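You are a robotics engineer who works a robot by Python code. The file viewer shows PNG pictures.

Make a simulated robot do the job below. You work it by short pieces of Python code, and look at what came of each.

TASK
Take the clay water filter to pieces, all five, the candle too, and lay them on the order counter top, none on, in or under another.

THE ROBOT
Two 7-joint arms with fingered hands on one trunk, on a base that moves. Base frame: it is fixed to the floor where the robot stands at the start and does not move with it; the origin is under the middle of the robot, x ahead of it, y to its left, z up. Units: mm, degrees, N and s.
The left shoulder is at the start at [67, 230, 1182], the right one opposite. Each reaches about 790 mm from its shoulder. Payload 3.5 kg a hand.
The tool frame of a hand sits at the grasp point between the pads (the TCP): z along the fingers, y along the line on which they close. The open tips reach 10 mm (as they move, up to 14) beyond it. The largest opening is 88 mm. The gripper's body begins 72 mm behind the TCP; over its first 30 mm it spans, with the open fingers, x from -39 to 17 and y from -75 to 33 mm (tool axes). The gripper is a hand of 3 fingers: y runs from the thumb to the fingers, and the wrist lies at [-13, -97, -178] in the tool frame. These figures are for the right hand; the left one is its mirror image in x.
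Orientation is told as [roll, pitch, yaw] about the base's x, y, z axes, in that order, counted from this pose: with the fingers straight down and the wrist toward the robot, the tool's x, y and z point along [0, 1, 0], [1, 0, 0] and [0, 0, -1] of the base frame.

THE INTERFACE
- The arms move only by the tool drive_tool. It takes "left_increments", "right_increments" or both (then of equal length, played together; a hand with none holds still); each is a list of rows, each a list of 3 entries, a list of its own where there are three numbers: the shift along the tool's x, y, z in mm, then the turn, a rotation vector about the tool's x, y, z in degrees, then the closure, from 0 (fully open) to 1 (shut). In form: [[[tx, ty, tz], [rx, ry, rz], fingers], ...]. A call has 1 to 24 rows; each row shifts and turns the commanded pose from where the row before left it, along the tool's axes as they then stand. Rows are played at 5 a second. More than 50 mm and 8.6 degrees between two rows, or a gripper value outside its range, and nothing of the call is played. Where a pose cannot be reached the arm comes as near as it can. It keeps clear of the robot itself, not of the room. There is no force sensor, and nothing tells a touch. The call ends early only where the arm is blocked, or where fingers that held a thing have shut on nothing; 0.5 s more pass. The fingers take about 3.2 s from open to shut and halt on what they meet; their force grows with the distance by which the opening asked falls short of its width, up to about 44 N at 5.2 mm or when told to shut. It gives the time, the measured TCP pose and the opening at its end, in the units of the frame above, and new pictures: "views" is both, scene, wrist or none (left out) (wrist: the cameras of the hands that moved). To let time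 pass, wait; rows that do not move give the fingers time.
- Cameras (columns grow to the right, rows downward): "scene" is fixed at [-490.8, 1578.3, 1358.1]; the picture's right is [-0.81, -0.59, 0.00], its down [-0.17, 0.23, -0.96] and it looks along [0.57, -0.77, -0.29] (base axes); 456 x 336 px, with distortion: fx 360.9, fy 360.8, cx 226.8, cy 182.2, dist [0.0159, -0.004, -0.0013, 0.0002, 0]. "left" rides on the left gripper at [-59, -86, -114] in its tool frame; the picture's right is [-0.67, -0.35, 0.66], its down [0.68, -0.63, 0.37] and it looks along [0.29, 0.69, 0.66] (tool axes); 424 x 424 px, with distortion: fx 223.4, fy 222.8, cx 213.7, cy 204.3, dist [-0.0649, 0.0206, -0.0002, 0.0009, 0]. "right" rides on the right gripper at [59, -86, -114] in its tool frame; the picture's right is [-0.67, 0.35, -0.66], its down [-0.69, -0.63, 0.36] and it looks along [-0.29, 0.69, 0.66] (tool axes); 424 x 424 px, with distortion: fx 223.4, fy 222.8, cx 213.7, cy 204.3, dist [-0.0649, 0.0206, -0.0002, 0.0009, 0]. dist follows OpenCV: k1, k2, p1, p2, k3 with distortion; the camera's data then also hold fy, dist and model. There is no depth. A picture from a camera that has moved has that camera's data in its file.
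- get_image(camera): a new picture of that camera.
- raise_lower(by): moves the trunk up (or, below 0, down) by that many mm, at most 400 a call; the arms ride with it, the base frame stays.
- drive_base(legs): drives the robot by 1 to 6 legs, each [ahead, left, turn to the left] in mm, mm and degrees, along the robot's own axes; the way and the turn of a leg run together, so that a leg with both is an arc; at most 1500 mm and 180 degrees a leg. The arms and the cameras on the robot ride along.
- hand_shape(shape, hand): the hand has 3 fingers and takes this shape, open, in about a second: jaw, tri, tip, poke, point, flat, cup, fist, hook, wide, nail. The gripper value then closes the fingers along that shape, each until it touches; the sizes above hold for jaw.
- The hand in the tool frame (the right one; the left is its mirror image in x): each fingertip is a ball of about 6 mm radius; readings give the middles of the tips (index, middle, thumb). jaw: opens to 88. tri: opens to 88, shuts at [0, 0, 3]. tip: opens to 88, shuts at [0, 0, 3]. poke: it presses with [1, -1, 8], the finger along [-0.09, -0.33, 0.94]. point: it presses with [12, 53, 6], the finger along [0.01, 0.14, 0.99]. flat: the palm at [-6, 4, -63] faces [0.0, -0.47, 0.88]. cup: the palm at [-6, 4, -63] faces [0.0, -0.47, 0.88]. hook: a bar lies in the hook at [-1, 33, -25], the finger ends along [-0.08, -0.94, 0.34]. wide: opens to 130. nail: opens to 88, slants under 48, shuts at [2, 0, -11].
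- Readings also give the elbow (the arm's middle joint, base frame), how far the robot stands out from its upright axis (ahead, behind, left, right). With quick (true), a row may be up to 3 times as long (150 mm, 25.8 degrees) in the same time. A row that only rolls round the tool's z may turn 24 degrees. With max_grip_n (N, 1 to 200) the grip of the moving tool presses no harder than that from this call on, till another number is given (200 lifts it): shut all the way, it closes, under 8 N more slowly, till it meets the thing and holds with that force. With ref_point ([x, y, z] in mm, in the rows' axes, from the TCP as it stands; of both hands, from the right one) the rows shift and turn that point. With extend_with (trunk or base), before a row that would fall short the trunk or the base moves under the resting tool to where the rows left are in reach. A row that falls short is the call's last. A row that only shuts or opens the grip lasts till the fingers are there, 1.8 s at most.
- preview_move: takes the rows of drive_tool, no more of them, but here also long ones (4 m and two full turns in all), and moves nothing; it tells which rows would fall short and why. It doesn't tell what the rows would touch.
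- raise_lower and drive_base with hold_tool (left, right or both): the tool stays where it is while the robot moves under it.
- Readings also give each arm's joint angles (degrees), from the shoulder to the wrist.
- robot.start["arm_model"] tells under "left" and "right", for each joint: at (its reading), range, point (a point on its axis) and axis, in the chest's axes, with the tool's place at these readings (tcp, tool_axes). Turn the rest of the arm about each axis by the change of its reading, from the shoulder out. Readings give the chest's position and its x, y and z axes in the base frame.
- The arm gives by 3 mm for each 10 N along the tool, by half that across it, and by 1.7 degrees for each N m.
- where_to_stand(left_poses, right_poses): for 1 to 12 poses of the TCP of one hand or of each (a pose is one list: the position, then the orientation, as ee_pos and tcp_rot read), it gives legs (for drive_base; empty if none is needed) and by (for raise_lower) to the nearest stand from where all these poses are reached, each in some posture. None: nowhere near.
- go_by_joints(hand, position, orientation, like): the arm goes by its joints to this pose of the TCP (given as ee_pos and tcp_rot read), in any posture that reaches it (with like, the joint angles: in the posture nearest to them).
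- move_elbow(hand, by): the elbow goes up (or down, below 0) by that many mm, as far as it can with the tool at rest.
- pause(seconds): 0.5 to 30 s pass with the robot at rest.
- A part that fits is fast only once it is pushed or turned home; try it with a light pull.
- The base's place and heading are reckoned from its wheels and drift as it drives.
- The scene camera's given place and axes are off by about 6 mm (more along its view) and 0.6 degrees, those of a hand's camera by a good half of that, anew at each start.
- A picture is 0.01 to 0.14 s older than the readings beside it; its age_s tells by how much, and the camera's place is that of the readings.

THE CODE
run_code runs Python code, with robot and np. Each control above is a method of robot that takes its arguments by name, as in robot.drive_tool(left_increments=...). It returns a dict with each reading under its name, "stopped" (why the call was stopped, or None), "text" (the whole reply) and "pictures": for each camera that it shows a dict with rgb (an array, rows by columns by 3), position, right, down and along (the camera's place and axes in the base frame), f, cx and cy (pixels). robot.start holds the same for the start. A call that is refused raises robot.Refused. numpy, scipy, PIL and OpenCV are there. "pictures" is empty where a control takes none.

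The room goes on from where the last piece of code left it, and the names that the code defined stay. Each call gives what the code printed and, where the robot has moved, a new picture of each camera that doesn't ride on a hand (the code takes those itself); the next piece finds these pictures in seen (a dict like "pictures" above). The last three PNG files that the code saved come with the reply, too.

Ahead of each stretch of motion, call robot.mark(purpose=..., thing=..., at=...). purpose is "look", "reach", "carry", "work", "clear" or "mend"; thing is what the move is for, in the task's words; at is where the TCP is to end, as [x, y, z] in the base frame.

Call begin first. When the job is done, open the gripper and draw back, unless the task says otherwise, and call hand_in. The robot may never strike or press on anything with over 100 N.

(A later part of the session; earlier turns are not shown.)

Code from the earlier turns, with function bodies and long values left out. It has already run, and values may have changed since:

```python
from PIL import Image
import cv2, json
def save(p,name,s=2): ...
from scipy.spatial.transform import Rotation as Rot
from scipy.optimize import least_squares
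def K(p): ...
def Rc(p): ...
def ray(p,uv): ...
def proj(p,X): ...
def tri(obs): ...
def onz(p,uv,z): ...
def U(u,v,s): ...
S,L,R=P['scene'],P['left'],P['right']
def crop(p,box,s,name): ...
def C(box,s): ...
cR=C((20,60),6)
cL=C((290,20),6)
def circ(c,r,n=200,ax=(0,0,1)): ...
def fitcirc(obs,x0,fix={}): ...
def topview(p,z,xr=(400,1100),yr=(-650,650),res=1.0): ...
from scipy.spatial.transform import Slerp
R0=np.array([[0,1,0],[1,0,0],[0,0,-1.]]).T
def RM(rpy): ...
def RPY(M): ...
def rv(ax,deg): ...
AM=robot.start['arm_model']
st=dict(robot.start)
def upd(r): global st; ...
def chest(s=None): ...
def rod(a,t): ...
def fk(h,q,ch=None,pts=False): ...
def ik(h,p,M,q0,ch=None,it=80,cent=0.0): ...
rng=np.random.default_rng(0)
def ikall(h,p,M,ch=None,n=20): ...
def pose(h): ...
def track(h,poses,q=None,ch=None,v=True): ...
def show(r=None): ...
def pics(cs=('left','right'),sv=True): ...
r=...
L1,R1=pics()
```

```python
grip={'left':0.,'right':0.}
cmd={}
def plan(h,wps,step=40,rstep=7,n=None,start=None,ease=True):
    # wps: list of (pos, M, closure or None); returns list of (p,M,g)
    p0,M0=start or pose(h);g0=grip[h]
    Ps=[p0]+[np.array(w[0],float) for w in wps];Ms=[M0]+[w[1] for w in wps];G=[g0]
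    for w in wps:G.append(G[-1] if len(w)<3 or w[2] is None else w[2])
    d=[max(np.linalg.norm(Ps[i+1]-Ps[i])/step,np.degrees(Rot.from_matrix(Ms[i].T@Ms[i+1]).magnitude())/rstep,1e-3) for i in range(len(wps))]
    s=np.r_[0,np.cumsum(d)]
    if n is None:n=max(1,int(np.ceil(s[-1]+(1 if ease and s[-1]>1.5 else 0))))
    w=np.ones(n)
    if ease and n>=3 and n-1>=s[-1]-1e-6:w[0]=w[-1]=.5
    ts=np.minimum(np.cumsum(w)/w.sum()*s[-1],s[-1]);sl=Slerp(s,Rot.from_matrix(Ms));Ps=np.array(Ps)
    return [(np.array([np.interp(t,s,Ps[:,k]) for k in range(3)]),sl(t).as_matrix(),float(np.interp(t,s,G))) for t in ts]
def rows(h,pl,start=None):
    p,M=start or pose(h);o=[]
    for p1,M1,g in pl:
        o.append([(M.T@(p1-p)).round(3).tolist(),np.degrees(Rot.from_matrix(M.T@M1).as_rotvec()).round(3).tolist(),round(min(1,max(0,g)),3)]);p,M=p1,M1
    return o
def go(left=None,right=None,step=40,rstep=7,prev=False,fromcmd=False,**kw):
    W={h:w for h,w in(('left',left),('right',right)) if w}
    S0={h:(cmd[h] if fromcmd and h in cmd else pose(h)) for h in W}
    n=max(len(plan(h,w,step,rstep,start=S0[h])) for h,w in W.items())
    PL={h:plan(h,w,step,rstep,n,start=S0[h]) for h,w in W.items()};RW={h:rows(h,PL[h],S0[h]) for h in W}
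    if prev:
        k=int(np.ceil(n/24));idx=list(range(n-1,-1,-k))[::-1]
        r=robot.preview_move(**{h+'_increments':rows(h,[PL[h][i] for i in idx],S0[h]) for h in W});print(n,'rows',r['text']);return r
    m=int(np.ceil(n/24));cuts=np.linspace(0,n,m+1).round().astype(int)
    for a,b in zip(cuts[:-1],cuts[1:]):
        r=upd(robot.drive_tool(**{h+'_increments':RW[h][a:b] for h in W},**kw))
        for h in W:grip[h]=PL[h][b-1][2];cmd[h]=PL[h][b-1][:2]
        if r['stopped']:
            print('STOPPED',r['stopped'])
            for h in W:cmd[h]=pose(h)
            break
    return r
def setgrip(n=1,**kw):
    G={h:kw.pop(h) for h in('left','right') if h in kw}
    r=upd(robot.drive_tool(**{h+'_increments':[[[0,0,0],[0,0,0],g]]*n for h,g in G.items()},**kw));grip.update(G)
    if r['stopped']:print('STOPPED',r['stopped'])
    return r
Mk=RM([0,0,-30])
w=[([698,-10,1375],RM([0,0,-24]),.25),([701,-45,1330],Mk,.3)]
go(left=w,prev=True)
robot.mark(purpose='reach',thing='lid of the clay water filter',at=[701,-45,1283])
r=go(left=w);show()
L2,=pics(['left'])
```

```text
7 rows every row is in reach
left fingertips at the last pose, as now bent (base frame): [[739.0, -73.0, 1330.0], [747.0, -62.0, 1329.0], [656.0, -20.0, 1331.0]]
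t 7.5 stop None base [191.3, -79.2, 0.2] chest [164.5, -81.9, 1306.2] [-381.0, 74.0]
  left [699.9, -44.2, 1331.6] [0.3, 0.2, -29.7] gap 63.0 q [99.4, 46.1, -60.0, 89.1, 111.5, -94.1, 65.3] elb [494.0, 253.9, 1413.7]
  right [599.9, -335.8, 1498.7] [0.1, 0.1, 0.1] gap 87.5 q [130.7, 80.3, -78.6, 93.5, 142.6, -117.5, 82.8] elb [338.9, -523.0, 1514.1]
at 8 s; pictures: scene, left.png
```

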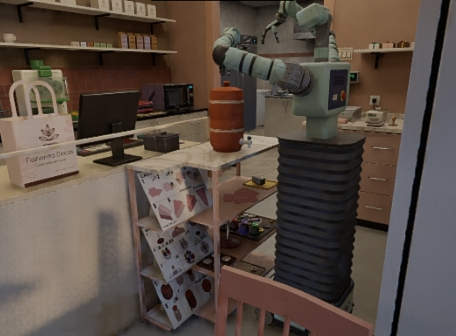

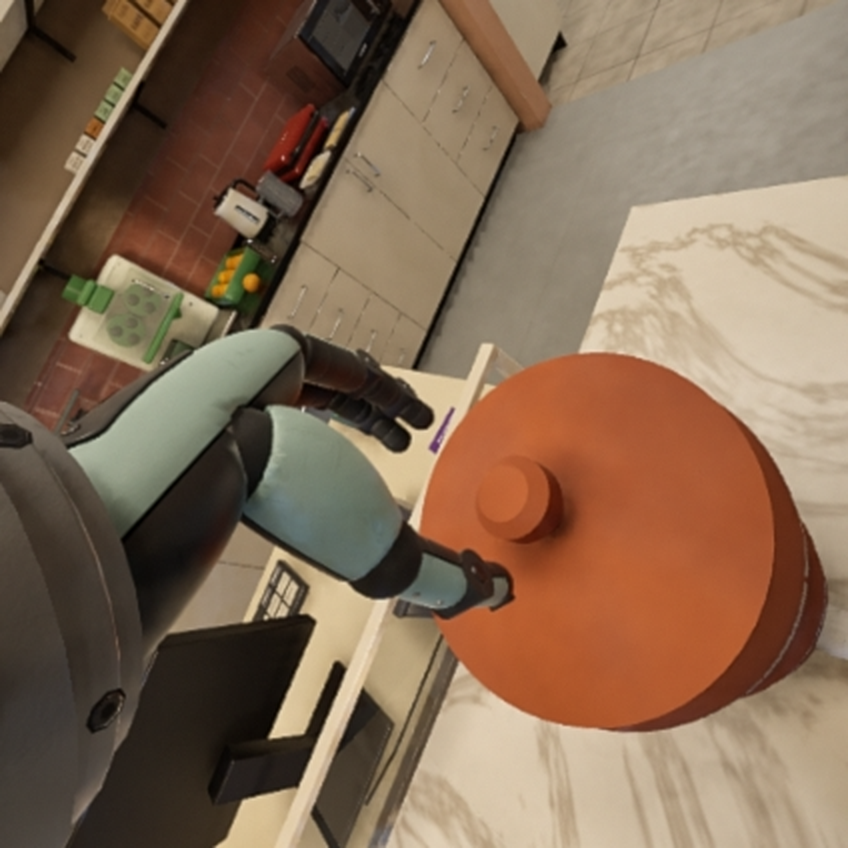

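```python
rim2=[U(*a,2) for a in [(420,520),(440,450),(490,392),(545,362),(600,352),(660,365),(720,405),(760,470),(774,545),(760,620),(720,685),(660,722),(600,729),(540,719),(480,683),(445,640)]]
rim1=[U(*a,2) for a in [(699,360),(712,305),(760,260),(830,227),(712,415),(760,465),(835,492)]]
rimR1=[U(*a,2) for a in [(5,127),(60,158),(105,200),(118,245),(100,282),(60,305),(5,317)]]
print(fitcirc([(L2,rim2),(L1,rim1),(R1,rimR1)],[700,-40,1251,85]))
print(fitcirc([(L2,rim2)],[700,-40,1251,85],{3:86.4}))
print(tri([(L2,U(502,494,2)),(L,cL(377,197)),(R,cR(620,185))]),onz(L2,U(502,494,2),1296))
def over(p,curves,box,s,name):
    im=Image.fromarray(p['rgb']).crop(box); im=np.ascontiguousarray(np.array(im.resize((im.width*s,im.height*s),Image.BICUBIC)))
    cols=[(0,255,0),(0,255,255),(255,255,0),(255,0,255),(0,0,255),(255,255,255)]
    for i,c in enumerate(curves):
        q=(proj(p,c)-box[:2]+.5)*s-.5
        for u in q:
            if abs(u).max()<5000:cv2.circle(im,(int(round(u[0])),int(round(u[1]))),1,cols[i%6],-1)
    Image.fromarray(im).save(name)
crop(L2,(220,210,300,290),10,'a.png');crop(L,(330,35,385,90),14,'b.png')
# counter corners
print(tri([(L,U(663,617,2)),(L1,U(725,832,2))]),tri([(R,U(417,443,2)),(R1,U(351,484,2)),(L2,U(632,207,2))]),tri([(R1,U(351,484,2)),(L2,U(632,207,2))]))
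```

```text
(array([ 704.4,  -49.3, 1250.4,   86.1]), array([0.2, 1.1, 0.3, 0.3, 1.1, 0.6, 0.6, 0.5, 0.6, 0.2, 1.4, 0.4, 2.1,
       2.1, 1.6, 0.9, 0.4, 2.8, 1.3, 0.3, 1.1, 2.3, 1.2, 0.4, 0.8, 0.8,
       2.1, 2.5, 1.7, 0.9]))
(array([ 703.5,  -49.9, 1251.5,   85.4]), array([ 0.6,  1.4,  0.3,  0.1,  0.7,  0.1,  0.1,  1.1,  0.9,  0.2,  1.7,
        1.1,  1.3,  1.2,  0.7,  0.2, -1. ]))
(array([ 703.2,  -46.6, 1295.5]), [3.7, 1.2, 3.1]) [ 704.2  -50.2 1296. ]
(array([524.9, 288.8, 914.4]), [0.4, 0.4]) (array([ 946.9, -507.9,  926.7]), [2.5, 0.9, 2.6]) (array([ 946.9, -508.2,  928.4]), [1.5, 1.5])
at 8 s; pictures: a.png, b.png
```

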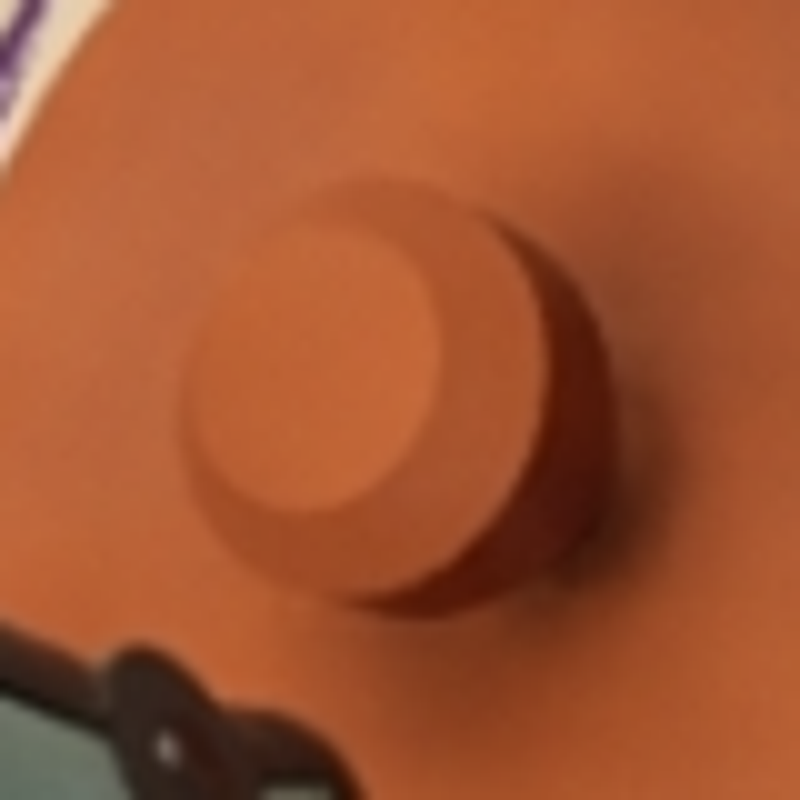

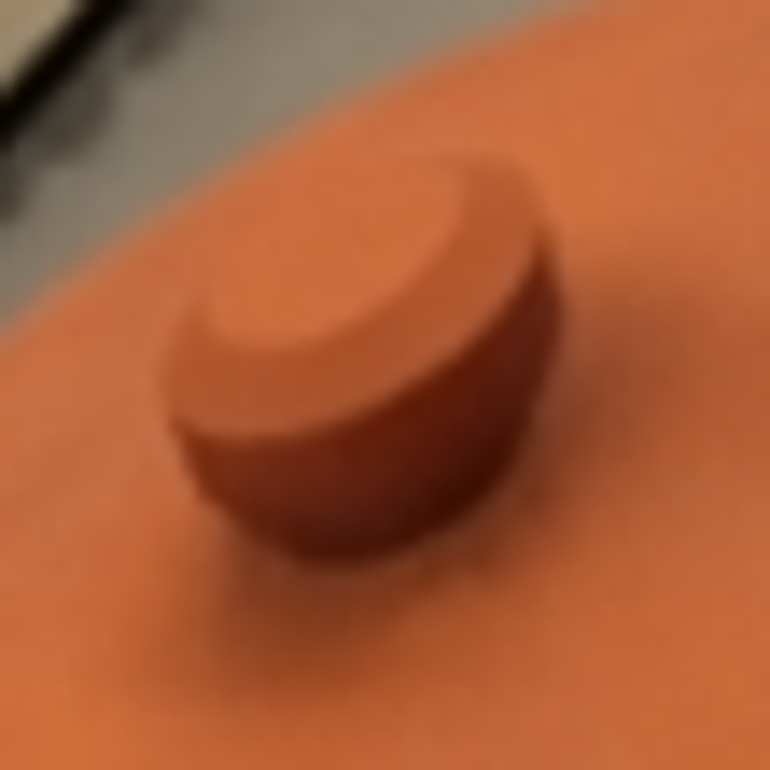

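```python
c=[701.5,-44.4]
prof=[(10.5,1296),(16.5,1290),(15,1277),(11,1270),(11,1266)]
over(L,[circ(c+[z],r,60) for r,z in prof],(330,35,385,90),14,'a.png')
c=[704.2,-50.2]
over(L2,[circ(c+[z],r,60) for r,z in prof],(220,210,300,290),10,'b.png')
def hp(im):
    g=im.astype('f4').mean(2);return cv2.GaussianBlur(g,(0,0),2)-cv2.GaussianBlur(g,(0,0),12)
def tv(p,z,xr,yr,res=1.):
    xs=np.arange(xr[1],xr[0],-res);ys=np.arange(yr[1],yr[0],-res)
    Y,X=np.meshgrid(ys,xs);uv=proj(p,np.c_[X.ravel(),Y.ravel(),np.full(X.size,z)]).astype('f4')
    return cv2.remap(p['rgb'],uv[:,0].reshape(X.shape),uv[:,1].reshape(X.shape),cv2.INTER_CUBIC)
def shift(pa,pb,z,xr,yr,m=25):
    a=hp(tv(pa,z,xr,yr));b=hp(tv(pb,z,(xr[0]-m,xr[1]+m),(yr[0]-m,yr[1]+m)))
    r=cv2.matchTemplate(b,a,cv2.TM_CCOEFF_NORMED);i=np.unravel_index(r.argmax(),r.shape);return m-i[0],m-i[1],round(float(r.max()),2)
for z in (915,925,935,945):
    print(z,'L-R',shift(L,R,z,(800,885),(260,340)),'L-L1',shift(L,L1,z,(600,850),(90,250)),'R-R1',shift(R,R1,z,(600,850),(-450,-200)),'R1-L2',shift(R1,L2,z,(700,880),(-470,-330)),'L1-L2',shift(L1,L2,z,(700,880),(130,220)))
```

```text
915 L-R (np.int64(22), np.int64(13), 0.48) L-L1 (np.int64(-1), np.int64(-1), 0.95) R-R1 (np.int64(1), np.int64(-2), 0.93) R1-L2 (np.int64(5), np.int64(-8), 0.82) L1-L2 (np.int64(-8), np.int64(12), 0.2)
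925 L-R (np.int64(7), np.int64(6), 0.48) L-L1 (np.int64(2), np.int64(-3), 0.96) R-R1 (np.int64(4), np.int64(-4), 0.93) R1-L2 (np.int64(5), np.int64(-3), 0.83) L1-L2 (np.int64(-1), np.int64(-1), 0.2)
935 L-R (np.int64(3), np.int64(1), 0.55) L-L1 (np.int64(5), np.int64(-4), 0.96) R-R1 (np.int64(6), np.int64(-5), 0.93) R1-L2 (np.int64(5), np.int64(2), 0.84) L1-L2 (np.int64(-2), np.int64(-4), 0.21)
945 L-R (np.int64(0), np.int64(-3), 0.61) L-L1 (np.int64(8), np.int64(-5), 0.96) R-R1 (np.int64(9), np.int64(-6), 0.93) R1-L2 (np.int64(4), np.int64(7), 0.85) L1-L2 (np.int64(-3), np.int64(-6), 0.22)
at 8 s; pictures: a.png, b.png
```

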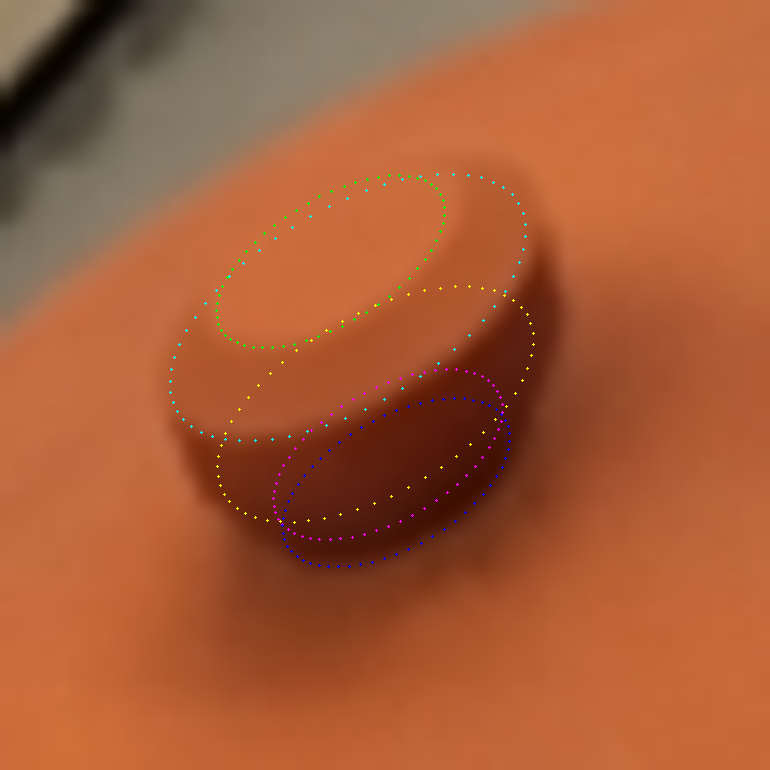

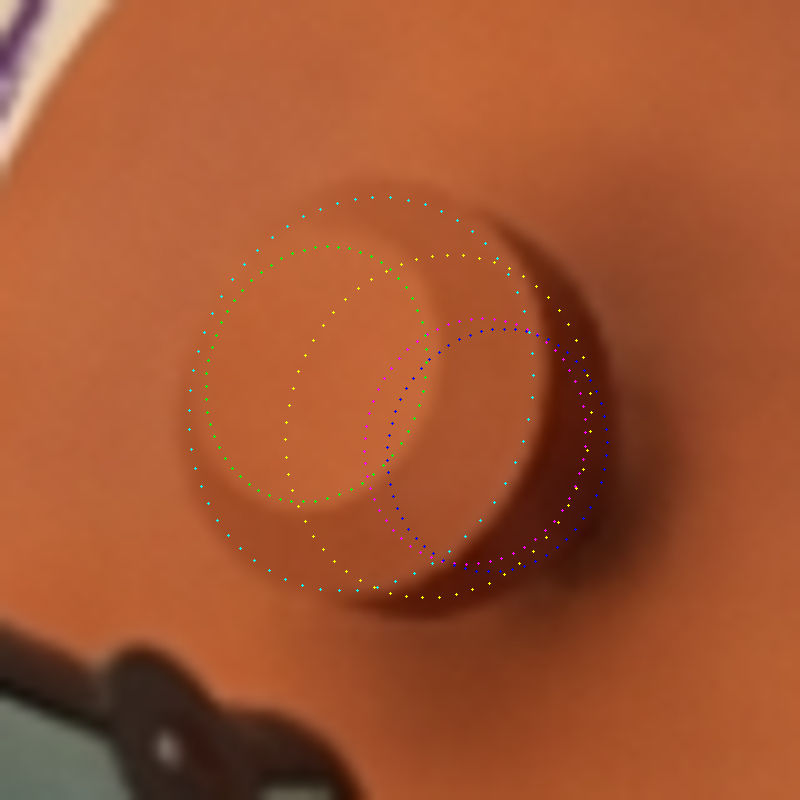

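```python
robot.mark(purpose='reach',thing='lid of the clay water filter',at=[704,-50,1281])
r=go(left=[([704,-50,1310],Mk,.33),([704,-50,1281],Mk,.38)],step=20);show()
r=setgrip(n=2,left=1,max_grip_n=35);show();print(st['left_fingertips'])
L3,=pics(['left'])
```

```text
t 8.7 stop None base [191.3, -79.2, 0.2] chest [164.3, -81.9, 1306.1] [-381.0, 74.0]
  left [703.9, -50.3, 1282.1] [-0.4, 0.0, -30.2] gap 57.8 q [93.8, 45.2, -61.1, 92.4, 104.6, -88.9, 65.4] elb [498.3, 254.2, 1387.2]
  right [599.6, -335.8, 1498.9] [0.1, 0.1, 0.1] gap 87.5 q [130.7, 80.3, -78.6, 93.5, 142.6, -117.6, 82.8] elb [338.9, -523.0, 1514.1]
t 10.9 stop None base [191.3, -79.1, 0.2] chest [165.1, -82.1, 1305.8] [-381.0, 74.0]
  left [705.1, -49.8, 1281.9] [-0.4, 0.0, -30.1] gap 18.6 q [93.8, 45.2, -61.1, 92.4, 104.6, -89.0, 65.4] elb [498.3, 254.2, 1387.2]
  right [600.2, -335.5, 1498.8] [0.1, 0.1, 0.1] gap 87.5 q [130.7, 80.3, -78.6, 93.5, 142.6, -117.6, 82.8] elb [338.9, -523.0, 1514.1]
[[-5.0, 18.6, 4.5], [9.2, 14.3, 2.9], [-0.9, -23.1, 2.5]]
at 11 s; pictures: scene, left.png
```

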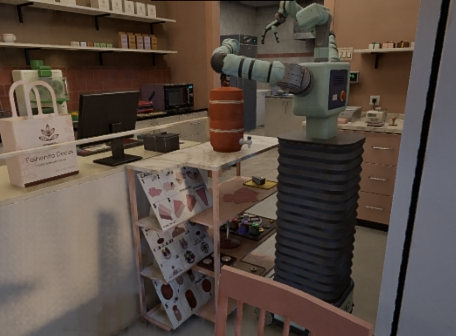

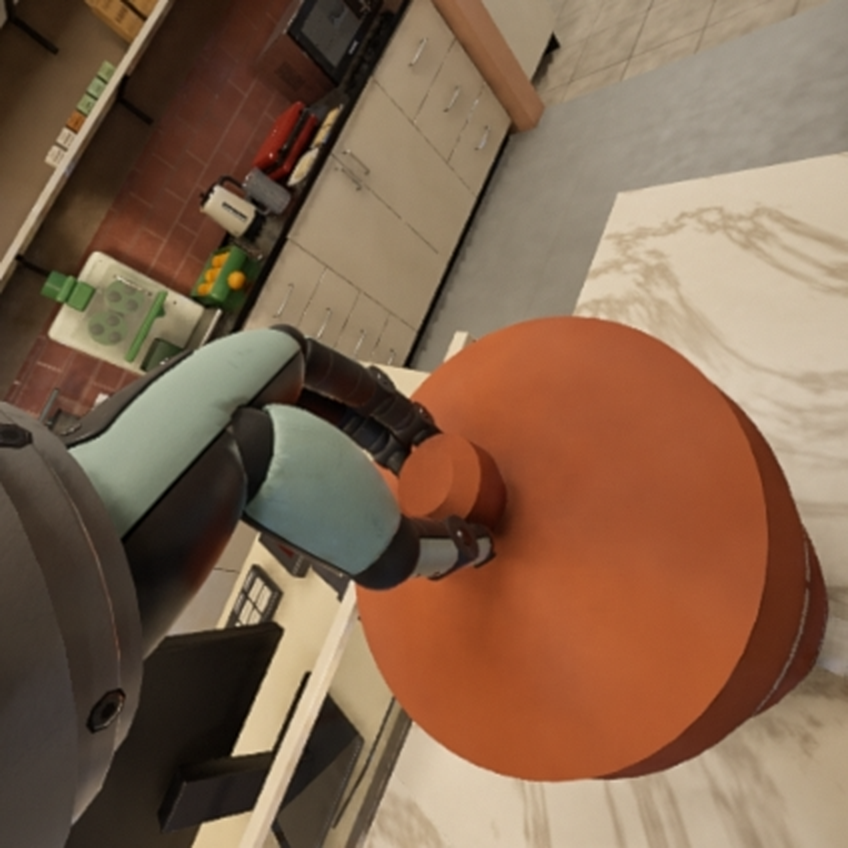

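```python
robot.mark(purpose='carry',thing='lid of the clay water filter',at=[800,190,975])
r=go(left=[([704.5,-50,1335],Mk,1)],step=18);show()
L4,S4=pics(['left','scene'])
crop(S4,(180,40,300,180),7,'scene.png')
```

```text
t 12.8 stop None base [191.3, -79.2, 0.2] chest [165.6, -82.5, 1305.7] [-381.0, 74.0]
  left [701.6, -51.3, 1335.6] [0.0, 0.0, -30.1] gap 17.9 q [100.0, 45.1, -60.1, 87.8, 111.6, -93.8, 64.7] elb [495.0, 247.5, 1418.3]
  right [600.3, -336.0, 1498.8] [0.1, 0.1, 0.1] gap 87.5 q [130.8, 80.3, -78.6, 93.6, 142.7, -117.6, 82.9] elb [338.9, -523.0, 1514.1]
at 13 s; pictures: scene, left.png, scene.png
```

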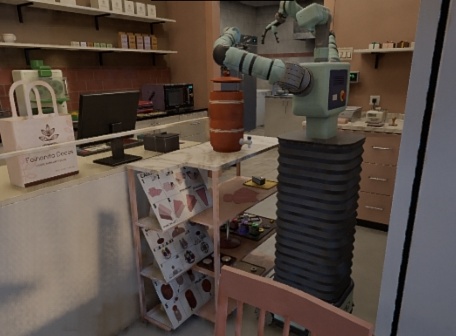

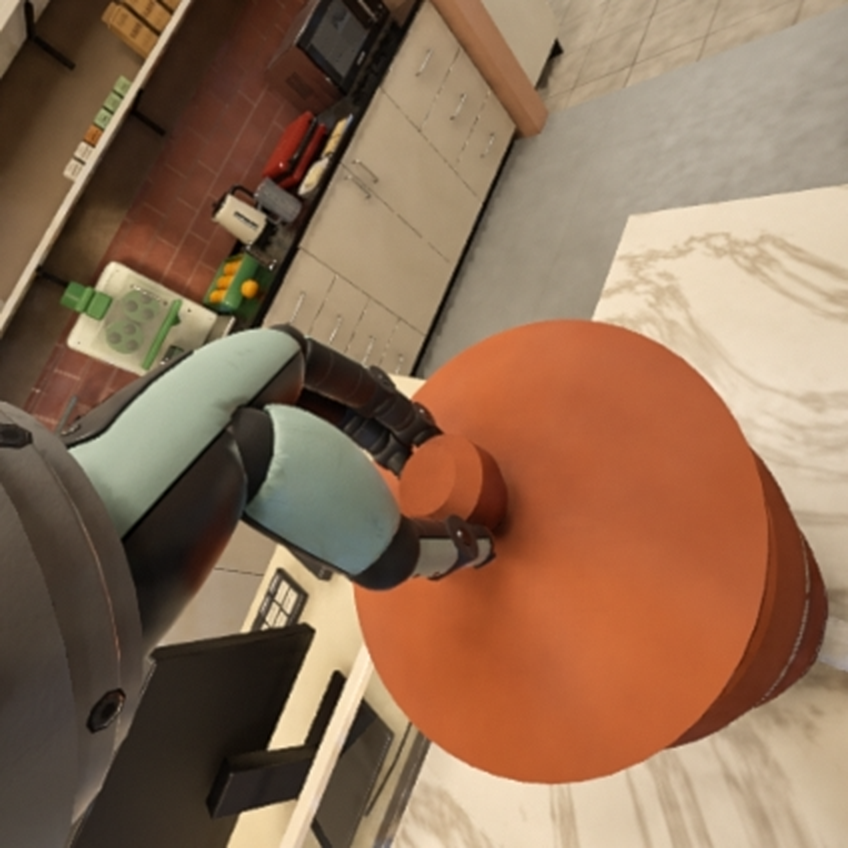

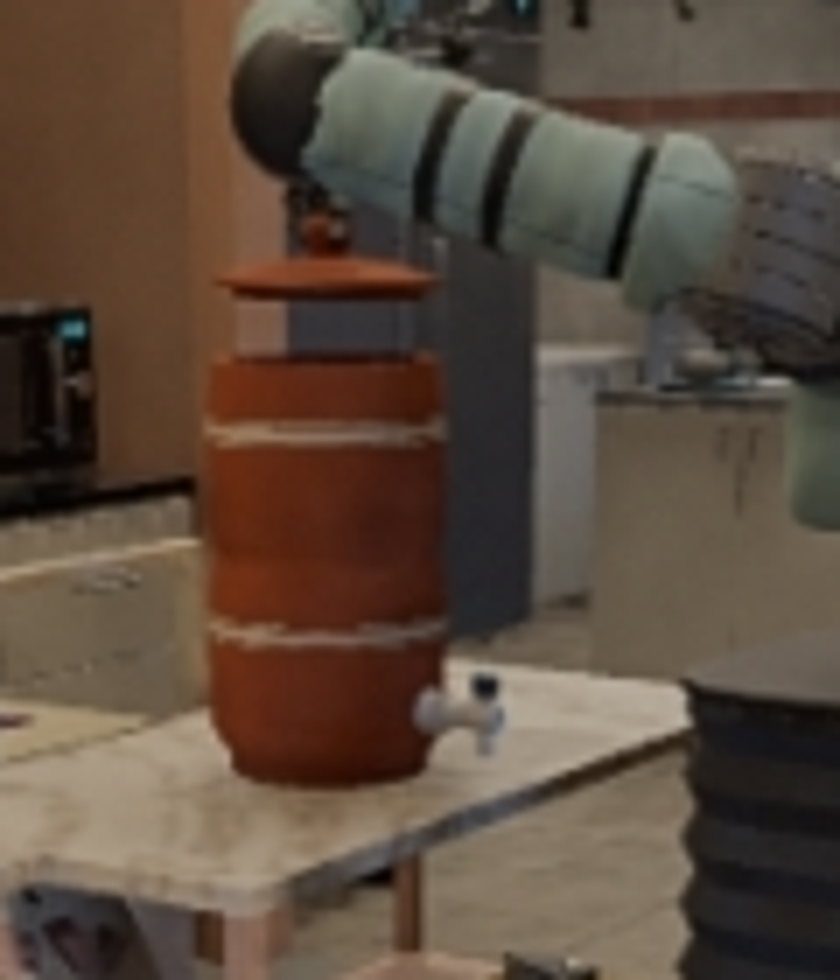

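```python
def bez(P0,P1,P2,P3,n=8):
    t=np.linspace(0,1,n+1)[1:,None];P0,P1,P2,P3=[np.array(a,float) for a in(P0,P1,P2,P3)]
    return (1-t)**3*P0+3*t*(1-t)**2*P1+3*t*t*(1-t)*P2+t**3*P3
def curve(h,P1,P2,P3,M,g=None,n=12,start=None):
    p0,M0=start or pose(h);pts=bez(p0,P1,P2,P3,n);sl=Slerp([0,1],Rot.from_matrix([M0,M]));g0=grip[h];g=g0 if g is None else g
    s=np.cumsum(np.linalg.norm(np.diff(np.vstack([p0,pts]),axis=0),axis=1));s/=s[-1]
    return [(p,sl(min(1,t)).as_matrix(),g0+(g-g0)*t) for p,t in zip(pts,s)]
Ml=RM([0,0,-5])
wl=curve('left',[760,190,1345],[805,190,1330],[805,188,1030],Ml)
for w in wl:print(w[0].round(),round(np.hypot(w[0][0]-704,w[0][1]+50)))
wr=curve('right',[630,-250,1460],[680,-150,1400],[695,-110,1345],RM([0,0,65]),.4)
track('left',[w[:2] for w in wl[-1:]]+[([805,188,970],Ml)]);track('right',[w[:2] for w in wr[-1:]])
go(left=wl+[([805,188,970],Ml)],right=wr,prev=True)
```

```text
[ 716.    4. 1337.] 55
[ 730.   50. 1337.] 104
[ 742.   88. 1334.] 143
[ 754.  118. 1327.] 176
[ 765.  142. 1316.] 202
[ 775.  160. 1299.] 221
[ 784.  172. 1275.] 236
[ 791.  180. 1245.] 246
[ 797.  185. 1206.] 253
[ 801.  188. 1157.] 257
[ 804.  188. 1099.] 258
[ 805.  188. 1030.] 259
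left [ 805.  188. 1030.] [ 0.  0. -5.] q [ 60.  51. -60.  74.  74. -61.  51.] err 0.0 marg 70 elb [ 453.  333. 1243.]
left [805 188 970] [ 0.  0. -5.] q [ 53.  45. -53.  67.  66. -57.  45.] err 0.0 marg 65 elb [ 447.  315. 1196.]
right [ 695. -110. 1345.] [ 0.  0. 65.] q [ 95.  42. -52.  76. 129. -95.  22.] err 0.0 marg 35 elb [ 504. -404. 1395.]
16 rows every row is in reach
left fingertips at the last pose, as now bent (base frame): [[824.0, 182.0, 966.0], [823.0, 196.0, 967.0], [785.0, 189.0, 966.0]]
right fingertips at the last pose, as now bent (base frame): [[710.0, -63.0, 1344.0], [723.0, -68.0, 1343.0], [672.0, -155.0, 1345.0]]
at 13 s; pictures: scene
```

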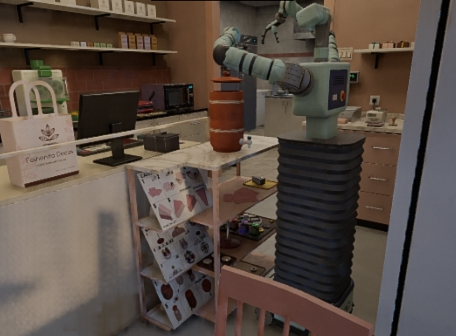

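```python
robot.mark(purpose='carry',thing='lid of the clay water filter',at=[805,188,975])
r=go(left=wl,right=wr,step=36);show()
L5,R5,S5=pics(['left','right','scene'])
```

```text
t 17.1 stop None base [191.3, -79.2, 0.2] chest [167.0, -79.2, 1304.6] [-381.0, 74.0]
  left [808.2, 188.3, 1029.5] [0.2, -0.1, -5.1] gap 17.3 q [60.8, 52.3, -60.7, 74.8, 73.6, -60.7, 51.8] elb [452.8, 336.0, 1248.4]
  right [694.4, -111.1, 1345.7] [0.0, 0.1, 65.0] gap 52.2 q [99.6, 45.8, -59.4, 78.1, 132.6, -88.8, 18.9] elb [492.4, -412.6, 1414.1]
at 17 s; pictures: scene, left.png, right.png, scene.png
```

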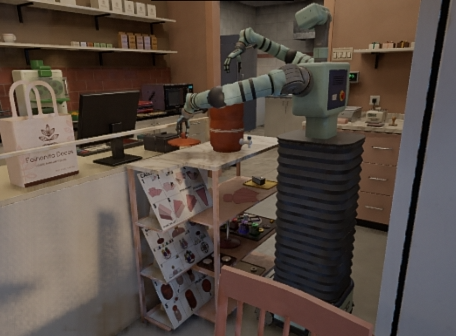

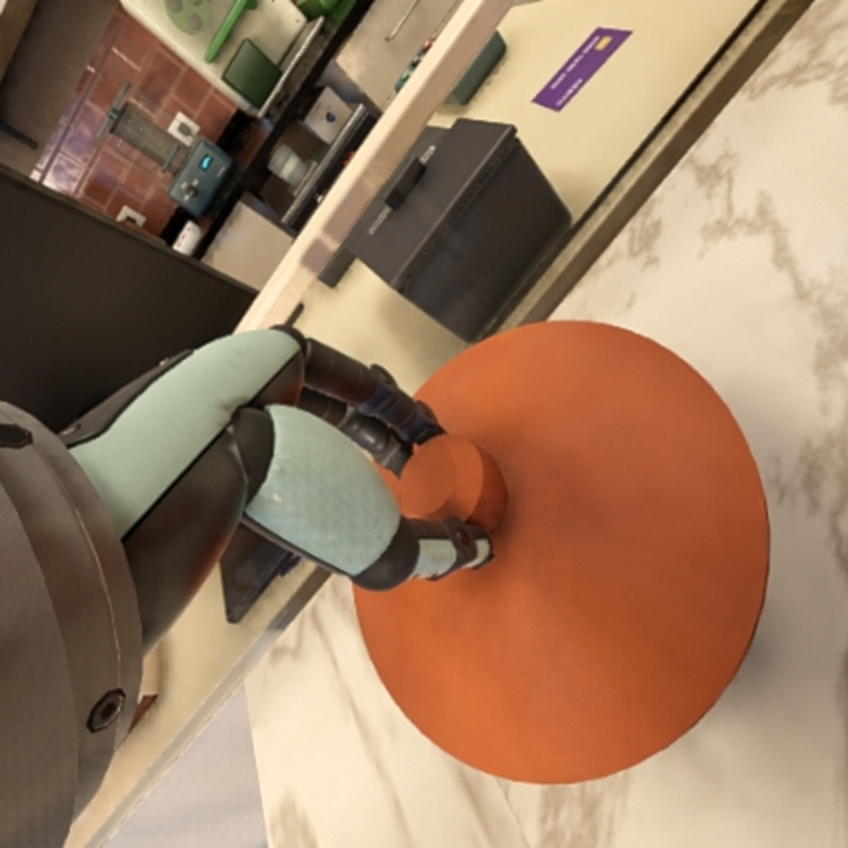

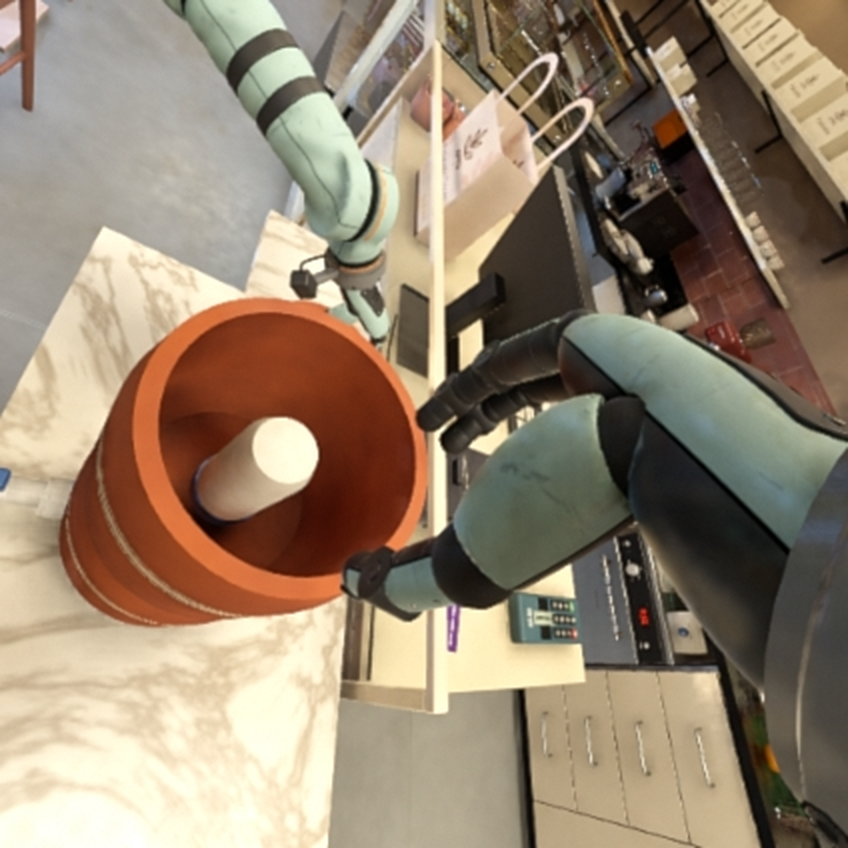

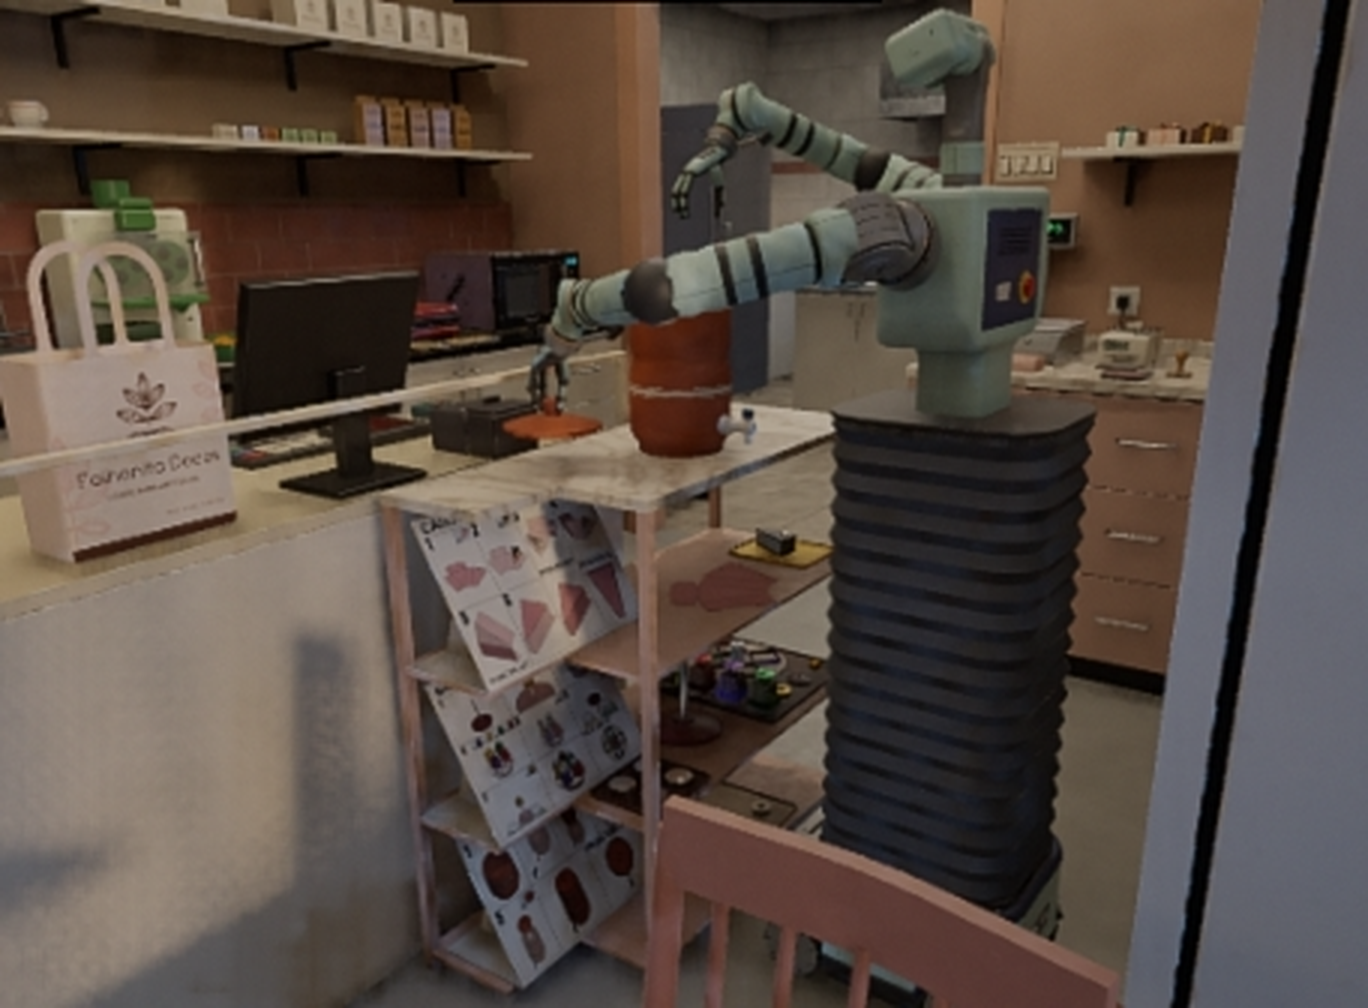

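```python
for z in (920,925,930,935,940,945):
    print(z,'L5-L1',shift(L5,L1,z,(800,905),(-20,70),35),'L5-L1 b',shift(L5,L1,z,(790,900),(310,440),35),'R5-R1',shift(R5,R1,z,(660,880),(-320,-180)),'R5-L1',shift(R5,L1,z,(545,640),(100,270)))
Image.fromarray(np.vstack([topview(L5,930,(650,1000),(-200,550)),topview(L1,930,(650,1000),(-200,550))])).save('a.png')
crop(R5,(20,140,220,320),5,'b.png')
Image.fromarray(topview(R5,930)).save('c.png')
```

```text
920 L5-L1 (np.int64(-6), np.int64(26), 0.28) L5-L1 b (np.int64(35), np.int64(17), 0.3) R5-R1 (np.int64(7), np.int64(4), 0.2) R5-L1 (np.int64(13), np.int64(-5), 0.24)
925 L5-L1 (np.int64(-8), np.int64(27), 0.28) L5-L1 b (np.int64(17), np.int64(15), 0.27) R5-R1 (np.int64(6), np.int64(3), 0.19) R5-L1 (np.int64(13), np.int64(-2), 0.25)
930 L5-L1 (np.int64(-10), np.int64(27), 0.29) L5-L1 b (np.int64(17), np.int64(18), 0.24) R5-R1 (np.int64(6), np.int64(2), 0.18) R5-L1 (np.int64(13), np.int64(0), 0.26)
935 L5-L1 (np.int64(-12), np.int64(28), 0.29) L5-L1 b (np.int64(19), np.int64(21), 0.22) R5-R1 (np.int64(6), np.int64(1), 0.18) R5-L1 (np.int64(12), np.int64(3), 0.28)
940 L5-L1 (np.int64(-13), np.int64(28), 0.3) L5-L1 b (np.int64(21), np.int64(24), 0.22) R5-R1 (np.int64(6), np.int64(0), 0.18) R5-L1 (np.int64(12), np.int64(5), 0.3)
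945 L5-L1 (np.int64(-14), np.int64(28), 0.3) L5-L1 b (np.int64(16), np.int64(24), 0.24) R5-R1 (np.int64(6), np.int64(-1), 0.17) R5-L1 (np.int64(12), np.int64(7), 0.31)
at 17 s; pictures: a.png, b.png, c.png
```

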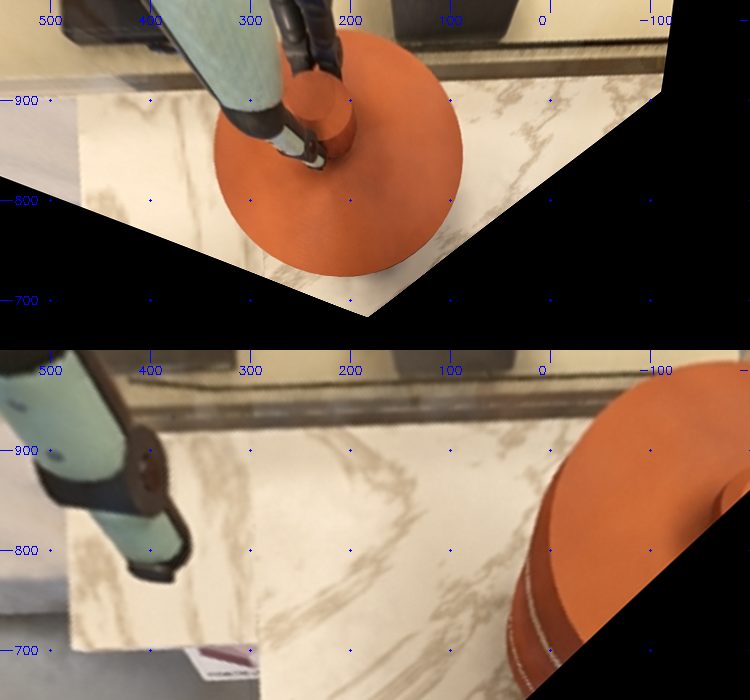

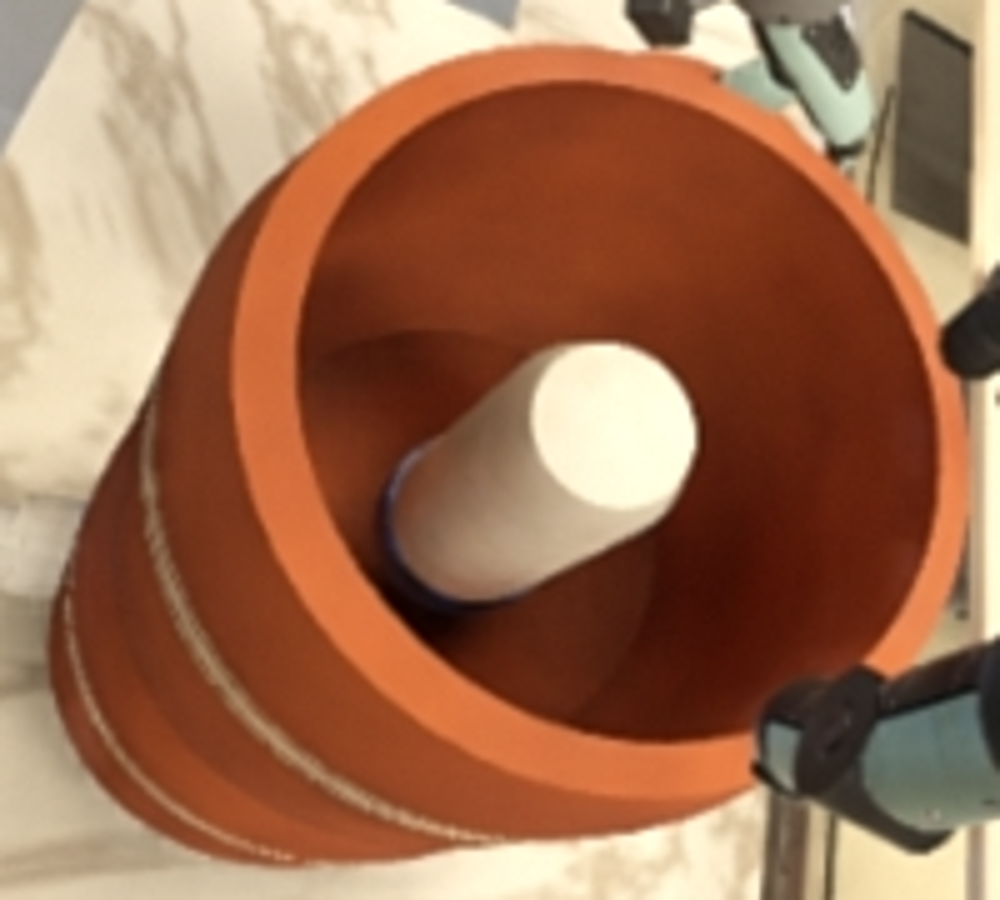

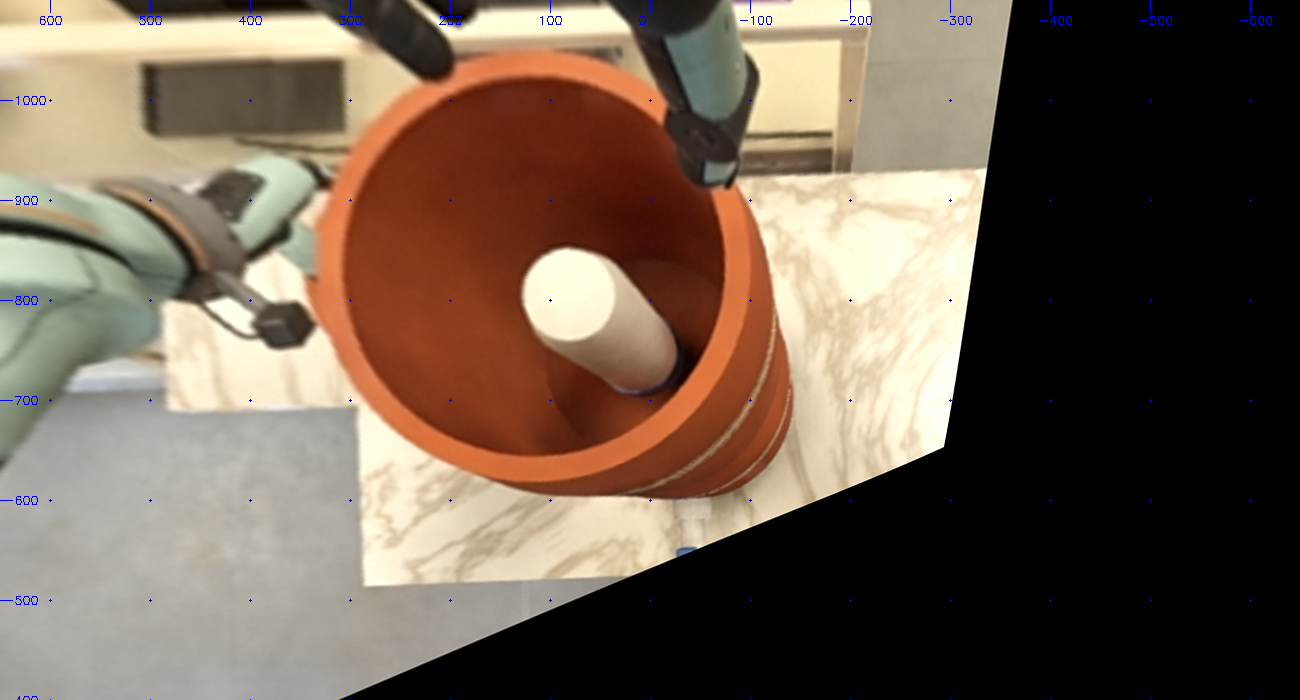

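```python
sift=cv2.SIFT_create(contrastThreshold=0.012)
def handmask(h):
    m=np.full((848,848),255,np.uint8)
    poly=np.array([(0,390),(60,410),(170,340),(290,310),(440,380),(520,520),(550,660),(420,640),(230,540),(160,660),(80,848),(0,848)])
    if h=='right':poly=np.c_[855-poly[:,0],poly[:,1]-8];poly[-2:,1]=848
    cv2.fillPoly(m,[poly.astype('i4')],0);return m
def feats(p,h):
    if 'kp' not in p:
        im=cv2.resize(p['rgb'],None,fx=2,fy=2,interpolation=cv2.INTER_CUBIC);g=cv2.cvtColor(im,cv2.COLOR_RGB2GRAY)
        m=handmask(h) if h!='scene' else np.full(g.shape,255,np.uint8)
        f=im.astype(int);o=((f[...,0]>1.6*f[...,1])&(f[...,0]>2.3*f[...,2])&(f[...,0]>120)).astype('u1');m[cv2.dilate(o,np.ones((15,15)))>0]=0
        k,d=sift.detectAndCompute(g,m);p['kp']=(np.array([a.pt for a in k])+.25)/2-.5;p['des']=np.sqrt(d/d.sum(1,keepdims=True))
    return p['kp'],p['des']
def rays(p,uv):
    x=cv2.undistortPoints(np.array(uv,float).reshape(-1,1,2),K(p),np.array(p['dist']))[:,0];d=np.c_[x,np.ones(len(x))];return d/np.linalg.norm(d,axis=1)[:,None]
def match(pa,ha,pb,hb):
    ka,da=feats(pa,ha);kb,db=feats(pb,hb);ms=cv2.BFMatcher().knnMatch(da,db,k=2)
    g=np.array([(a.queryIdx,a.trainIdx) for a,b in ms if a.distance<.75*b.distance]).reshape(-1,2)
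    if len(g)<3:return np.zeros((0,3)),np.zeros((0,3))
    ra,rb=rays(pa,ka[g[:,0]]),rays(pb,kb[g[:,1]]);e=epi(ra@Rc(pa).T,rb@Rc(pb).T,pb['position']-pa['position'])
    ok=abs(e)<.03;return ra[ok],rb[ok]
def epi(A,B,t):
    t=t/np.linalg.norm(t);na=np.cross(t,A);nb=np.cross(t,B)
    return (na*B).sum(1)/np.sqrt((na**2).sum(1)+(nb**2).sum(1)+1e-6)
def marble(p,h,z,xr=(500,960),yr=(-520,500)):
    im=tv(p,z,xr,yr,1.);f=im.astype(int)
    hm=cv2.resize(handmask(h),(424,424));mm=tv({**p,'rgb':np.dstack([hm]*3)},z,xr,yr,1.)[...,0]
    X=np.arange(xr[1],xr[0],-1.)[:,None];Y=np.arange(yr[1],yr[0],-1.)[None]
    inside=(X>535-.025*Y)&(X<915-.025*Y)&(Y>-500)&((Y<280)|((Y<470)&(X>705)))
    front=((X-p['position'][0])*p['along'][0]+(Y-p['position'][1])*p['along'][1]+(z-p['position'][2])*p['along'][2])>20
    ok=(mm>250)&(f[...,1]>110)&(f[...,0]<1.35*f[...,1])&(f[...,0]>=f[...,1])&inside&front
    ok=cv2.erode(ok.astype('u1'),np.ones((9,9))).astype('f4');g=f[...,2].astype('f4')
    bl=lambda s:cv2.GaussianBlur(g*ok,(0,0),s)/(cv2.GaussianBlur(ok,(0,0),s)+1e-4)
    return (bl(2)-bl(10))*ok,ok
def mmatch(pa,ha,pb,hb,z=922,w=32,m=22):
    for p,h in((pa,ha),(pb,hb)):
        if 'mb' not in p:p['mb']=marble(p,h,z)
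    (a,oa),(b,ob)=pa['mb'],pb['mb'];bp=np.pad(b,m);A=[];B=[]
    for i in range(w,a.shape[0]-w,30):
        for j in range(w,a.shape[1]-w,30):
            if oa[i-w:i+w,j-w:j+w].mean()<.93 or ob[i-w:i+w,j-w:j+w].mean()<.85:continue
            r=cv2.matchTemplate(bp[i-w:i+w+2*m,j-w:j+w+2*m],a[i-w:i+w,j-w:j+w],cv2.TM_CCOEFF_NORMED);u,v=np.unravel_index(r.argmax(),r.shape)
            if r.max()>.75 and 0<u<2*m and 0<v<2*m:
                A.append([960-i,500-j,z]);B.append([960-i-(u-m),500-j-(v-m),z])
    if not A:return np.zeros((0,3)),np.zeros((0,3))
    n=lambda v:v/np.linalg.norm(v,axis=1)[:,None]
    return n((np.array(A)-pa['position'])@Rc(pa)),n((np.array(B)-pb['position'])@Rc(pb))
V=[(L,'left',0),(R,'right',0),(L1,'left',1),(R1,'right',1),(L2,'left',1),(L3,'left',1),(L5,'left',1),(R5,'right',1)]
MC={}
def bundle(V):
    for i in range(len(V)):
        for j in range(i):
            if (i,j) not in MC and np.linalg.norm(V[i][0]['position']-V[j][0]['position'])>30:MC[i,j]=(match(*V[i][:2],*V[j][:2]),mmatch(*V[i][:2],*V[j][:2]))
    def cams(x):
        o=[]
        for k,(p,h,b) in enumerate(V):
            c=x[0:6] if h=='left' else x[6:12];M=Rc(p);e=x[16+6*k:22+6*k]
            t=p['position']+M@c[:3]+e[:3];M=M@Rot.from_rotvec(np.radians(c[3:]+e[3:])).as_matrix()
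            if b==0:Q=rv([0,0,1],x[14]+1e-12);t=Q@t+[x[12],x[13],0];M=Q@M
            o.append((t,M))
        return o
    def f(x):
        cs=cams(x);e=[]
        for (i,j),((ra,rb),(ma,mb)) in MC.items():
            (ta,Ma),(tb,Mb)=cs[i],cs[j]
            if len(ra):e.append(epi(ra@Ma.T,rb@Mb.T,tb-ta)*223/.3)
            if len(ma):
                A=ma@Ma.T;B=mb@Mb.T;z=922+x[15]
                e.append(((ta+A*((z-ta[2])/A[:,2:]))-(tb+B*((z-tb[2])/B[:,2:])))[:,:2].ravel()/1.5)
        e=np.concatenate(e);e=np.sign(e)*np.sqrt(np.log1p(e*e))
        return np.r_[e,x/np.r_[[2]*3,[.25]*3,[2]*3,[.25]*3,5,5,.4,30,([.5]*3+[.08]*3)*len(V)]]
    s=least_squares(f,np.zeros(16+6*len(V)),diff_step=None,max_nfev=60);sd=np.sqrt(np.diag(np.linalg.inv(s.jac.T@s.jac)))
    print('x',s.x[:16].round(2),'\nsd',sd[:16].round(2),'\nmed',np.median(abs(s.fun)),len(s.fun));return s.x
X=bundle(V)
print({k:(len(v[0][0]),len(v[1][0])) for k,v in MC.items()});print(X[16:].reshape(-1,6).round(2))
```

```text
x [ 1.21  0.27 -3.59 -0.03  0.19 -0.02  1.53  0.65  3.32 -0.38  0.14 -0.21
  0.57 -1.92  0.07 -1.62] 
sd [1.09 0.92 1.16 0.1  0.08 0.11 1.13 0.86 1.13 0.11 0.08 0.11 0.64 0.82
 0.06 1.98] 
med 0.3493630699571241 3619
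{(1, 0): (68, 11), (2, 0): (495, 69), (2, 1): (101, 15), (3, 0): (39, 0), (3, 1): (547, 38), (3, 2): (68, 0), (4, 0): (32, 14), (4, 1): (135, 16), (4, 2): (54, 10), (4, 3): (123, 37), (5, 0): (32, 1), (5, 1): (107, 6), (5, 2): (35, 1), (5, 3): (92, 33), (5, 4): (500, 37), (6, 0): (44, 2), (6, 1): (14, 0), (6, 2): (48, 2), (6, 3): (9, 0), (6, 4): (7, 0), (6, 5): (4, 0), (7, 0): (82, 8), (7, 1): (50, 14), (7, 2): (105, 4), (7, 3): (80, 13), (7, 4): (14, 0), (7, 5): (4, 0), (7, 6): (4, 0)}
[[-0.08 -0.05 -0.5   0.02  0.03 -0.01]
 [ 0.09  0.04  0.51  0.01  0.09 -0.05]
 [-0.02  0.15  0.36 -0.02  0.03  0.06]
 [ 0.06 -0.02  0.05 -0.05 -0.05  0.11]
 [-0.12 -0.48 -0.5  -0.    0.01 -0.01]
 [-0.24  0.35  0.36 -0.03 -0.04 -0.07]
 [ 0.16  0.09  0.37  0.03 -0.01  0.02]
 [ 0.15 -0.06 -0.64 -0.01 -0.02 -0.08]]
at 17 s; pictures: none, as the robot has not moved
```

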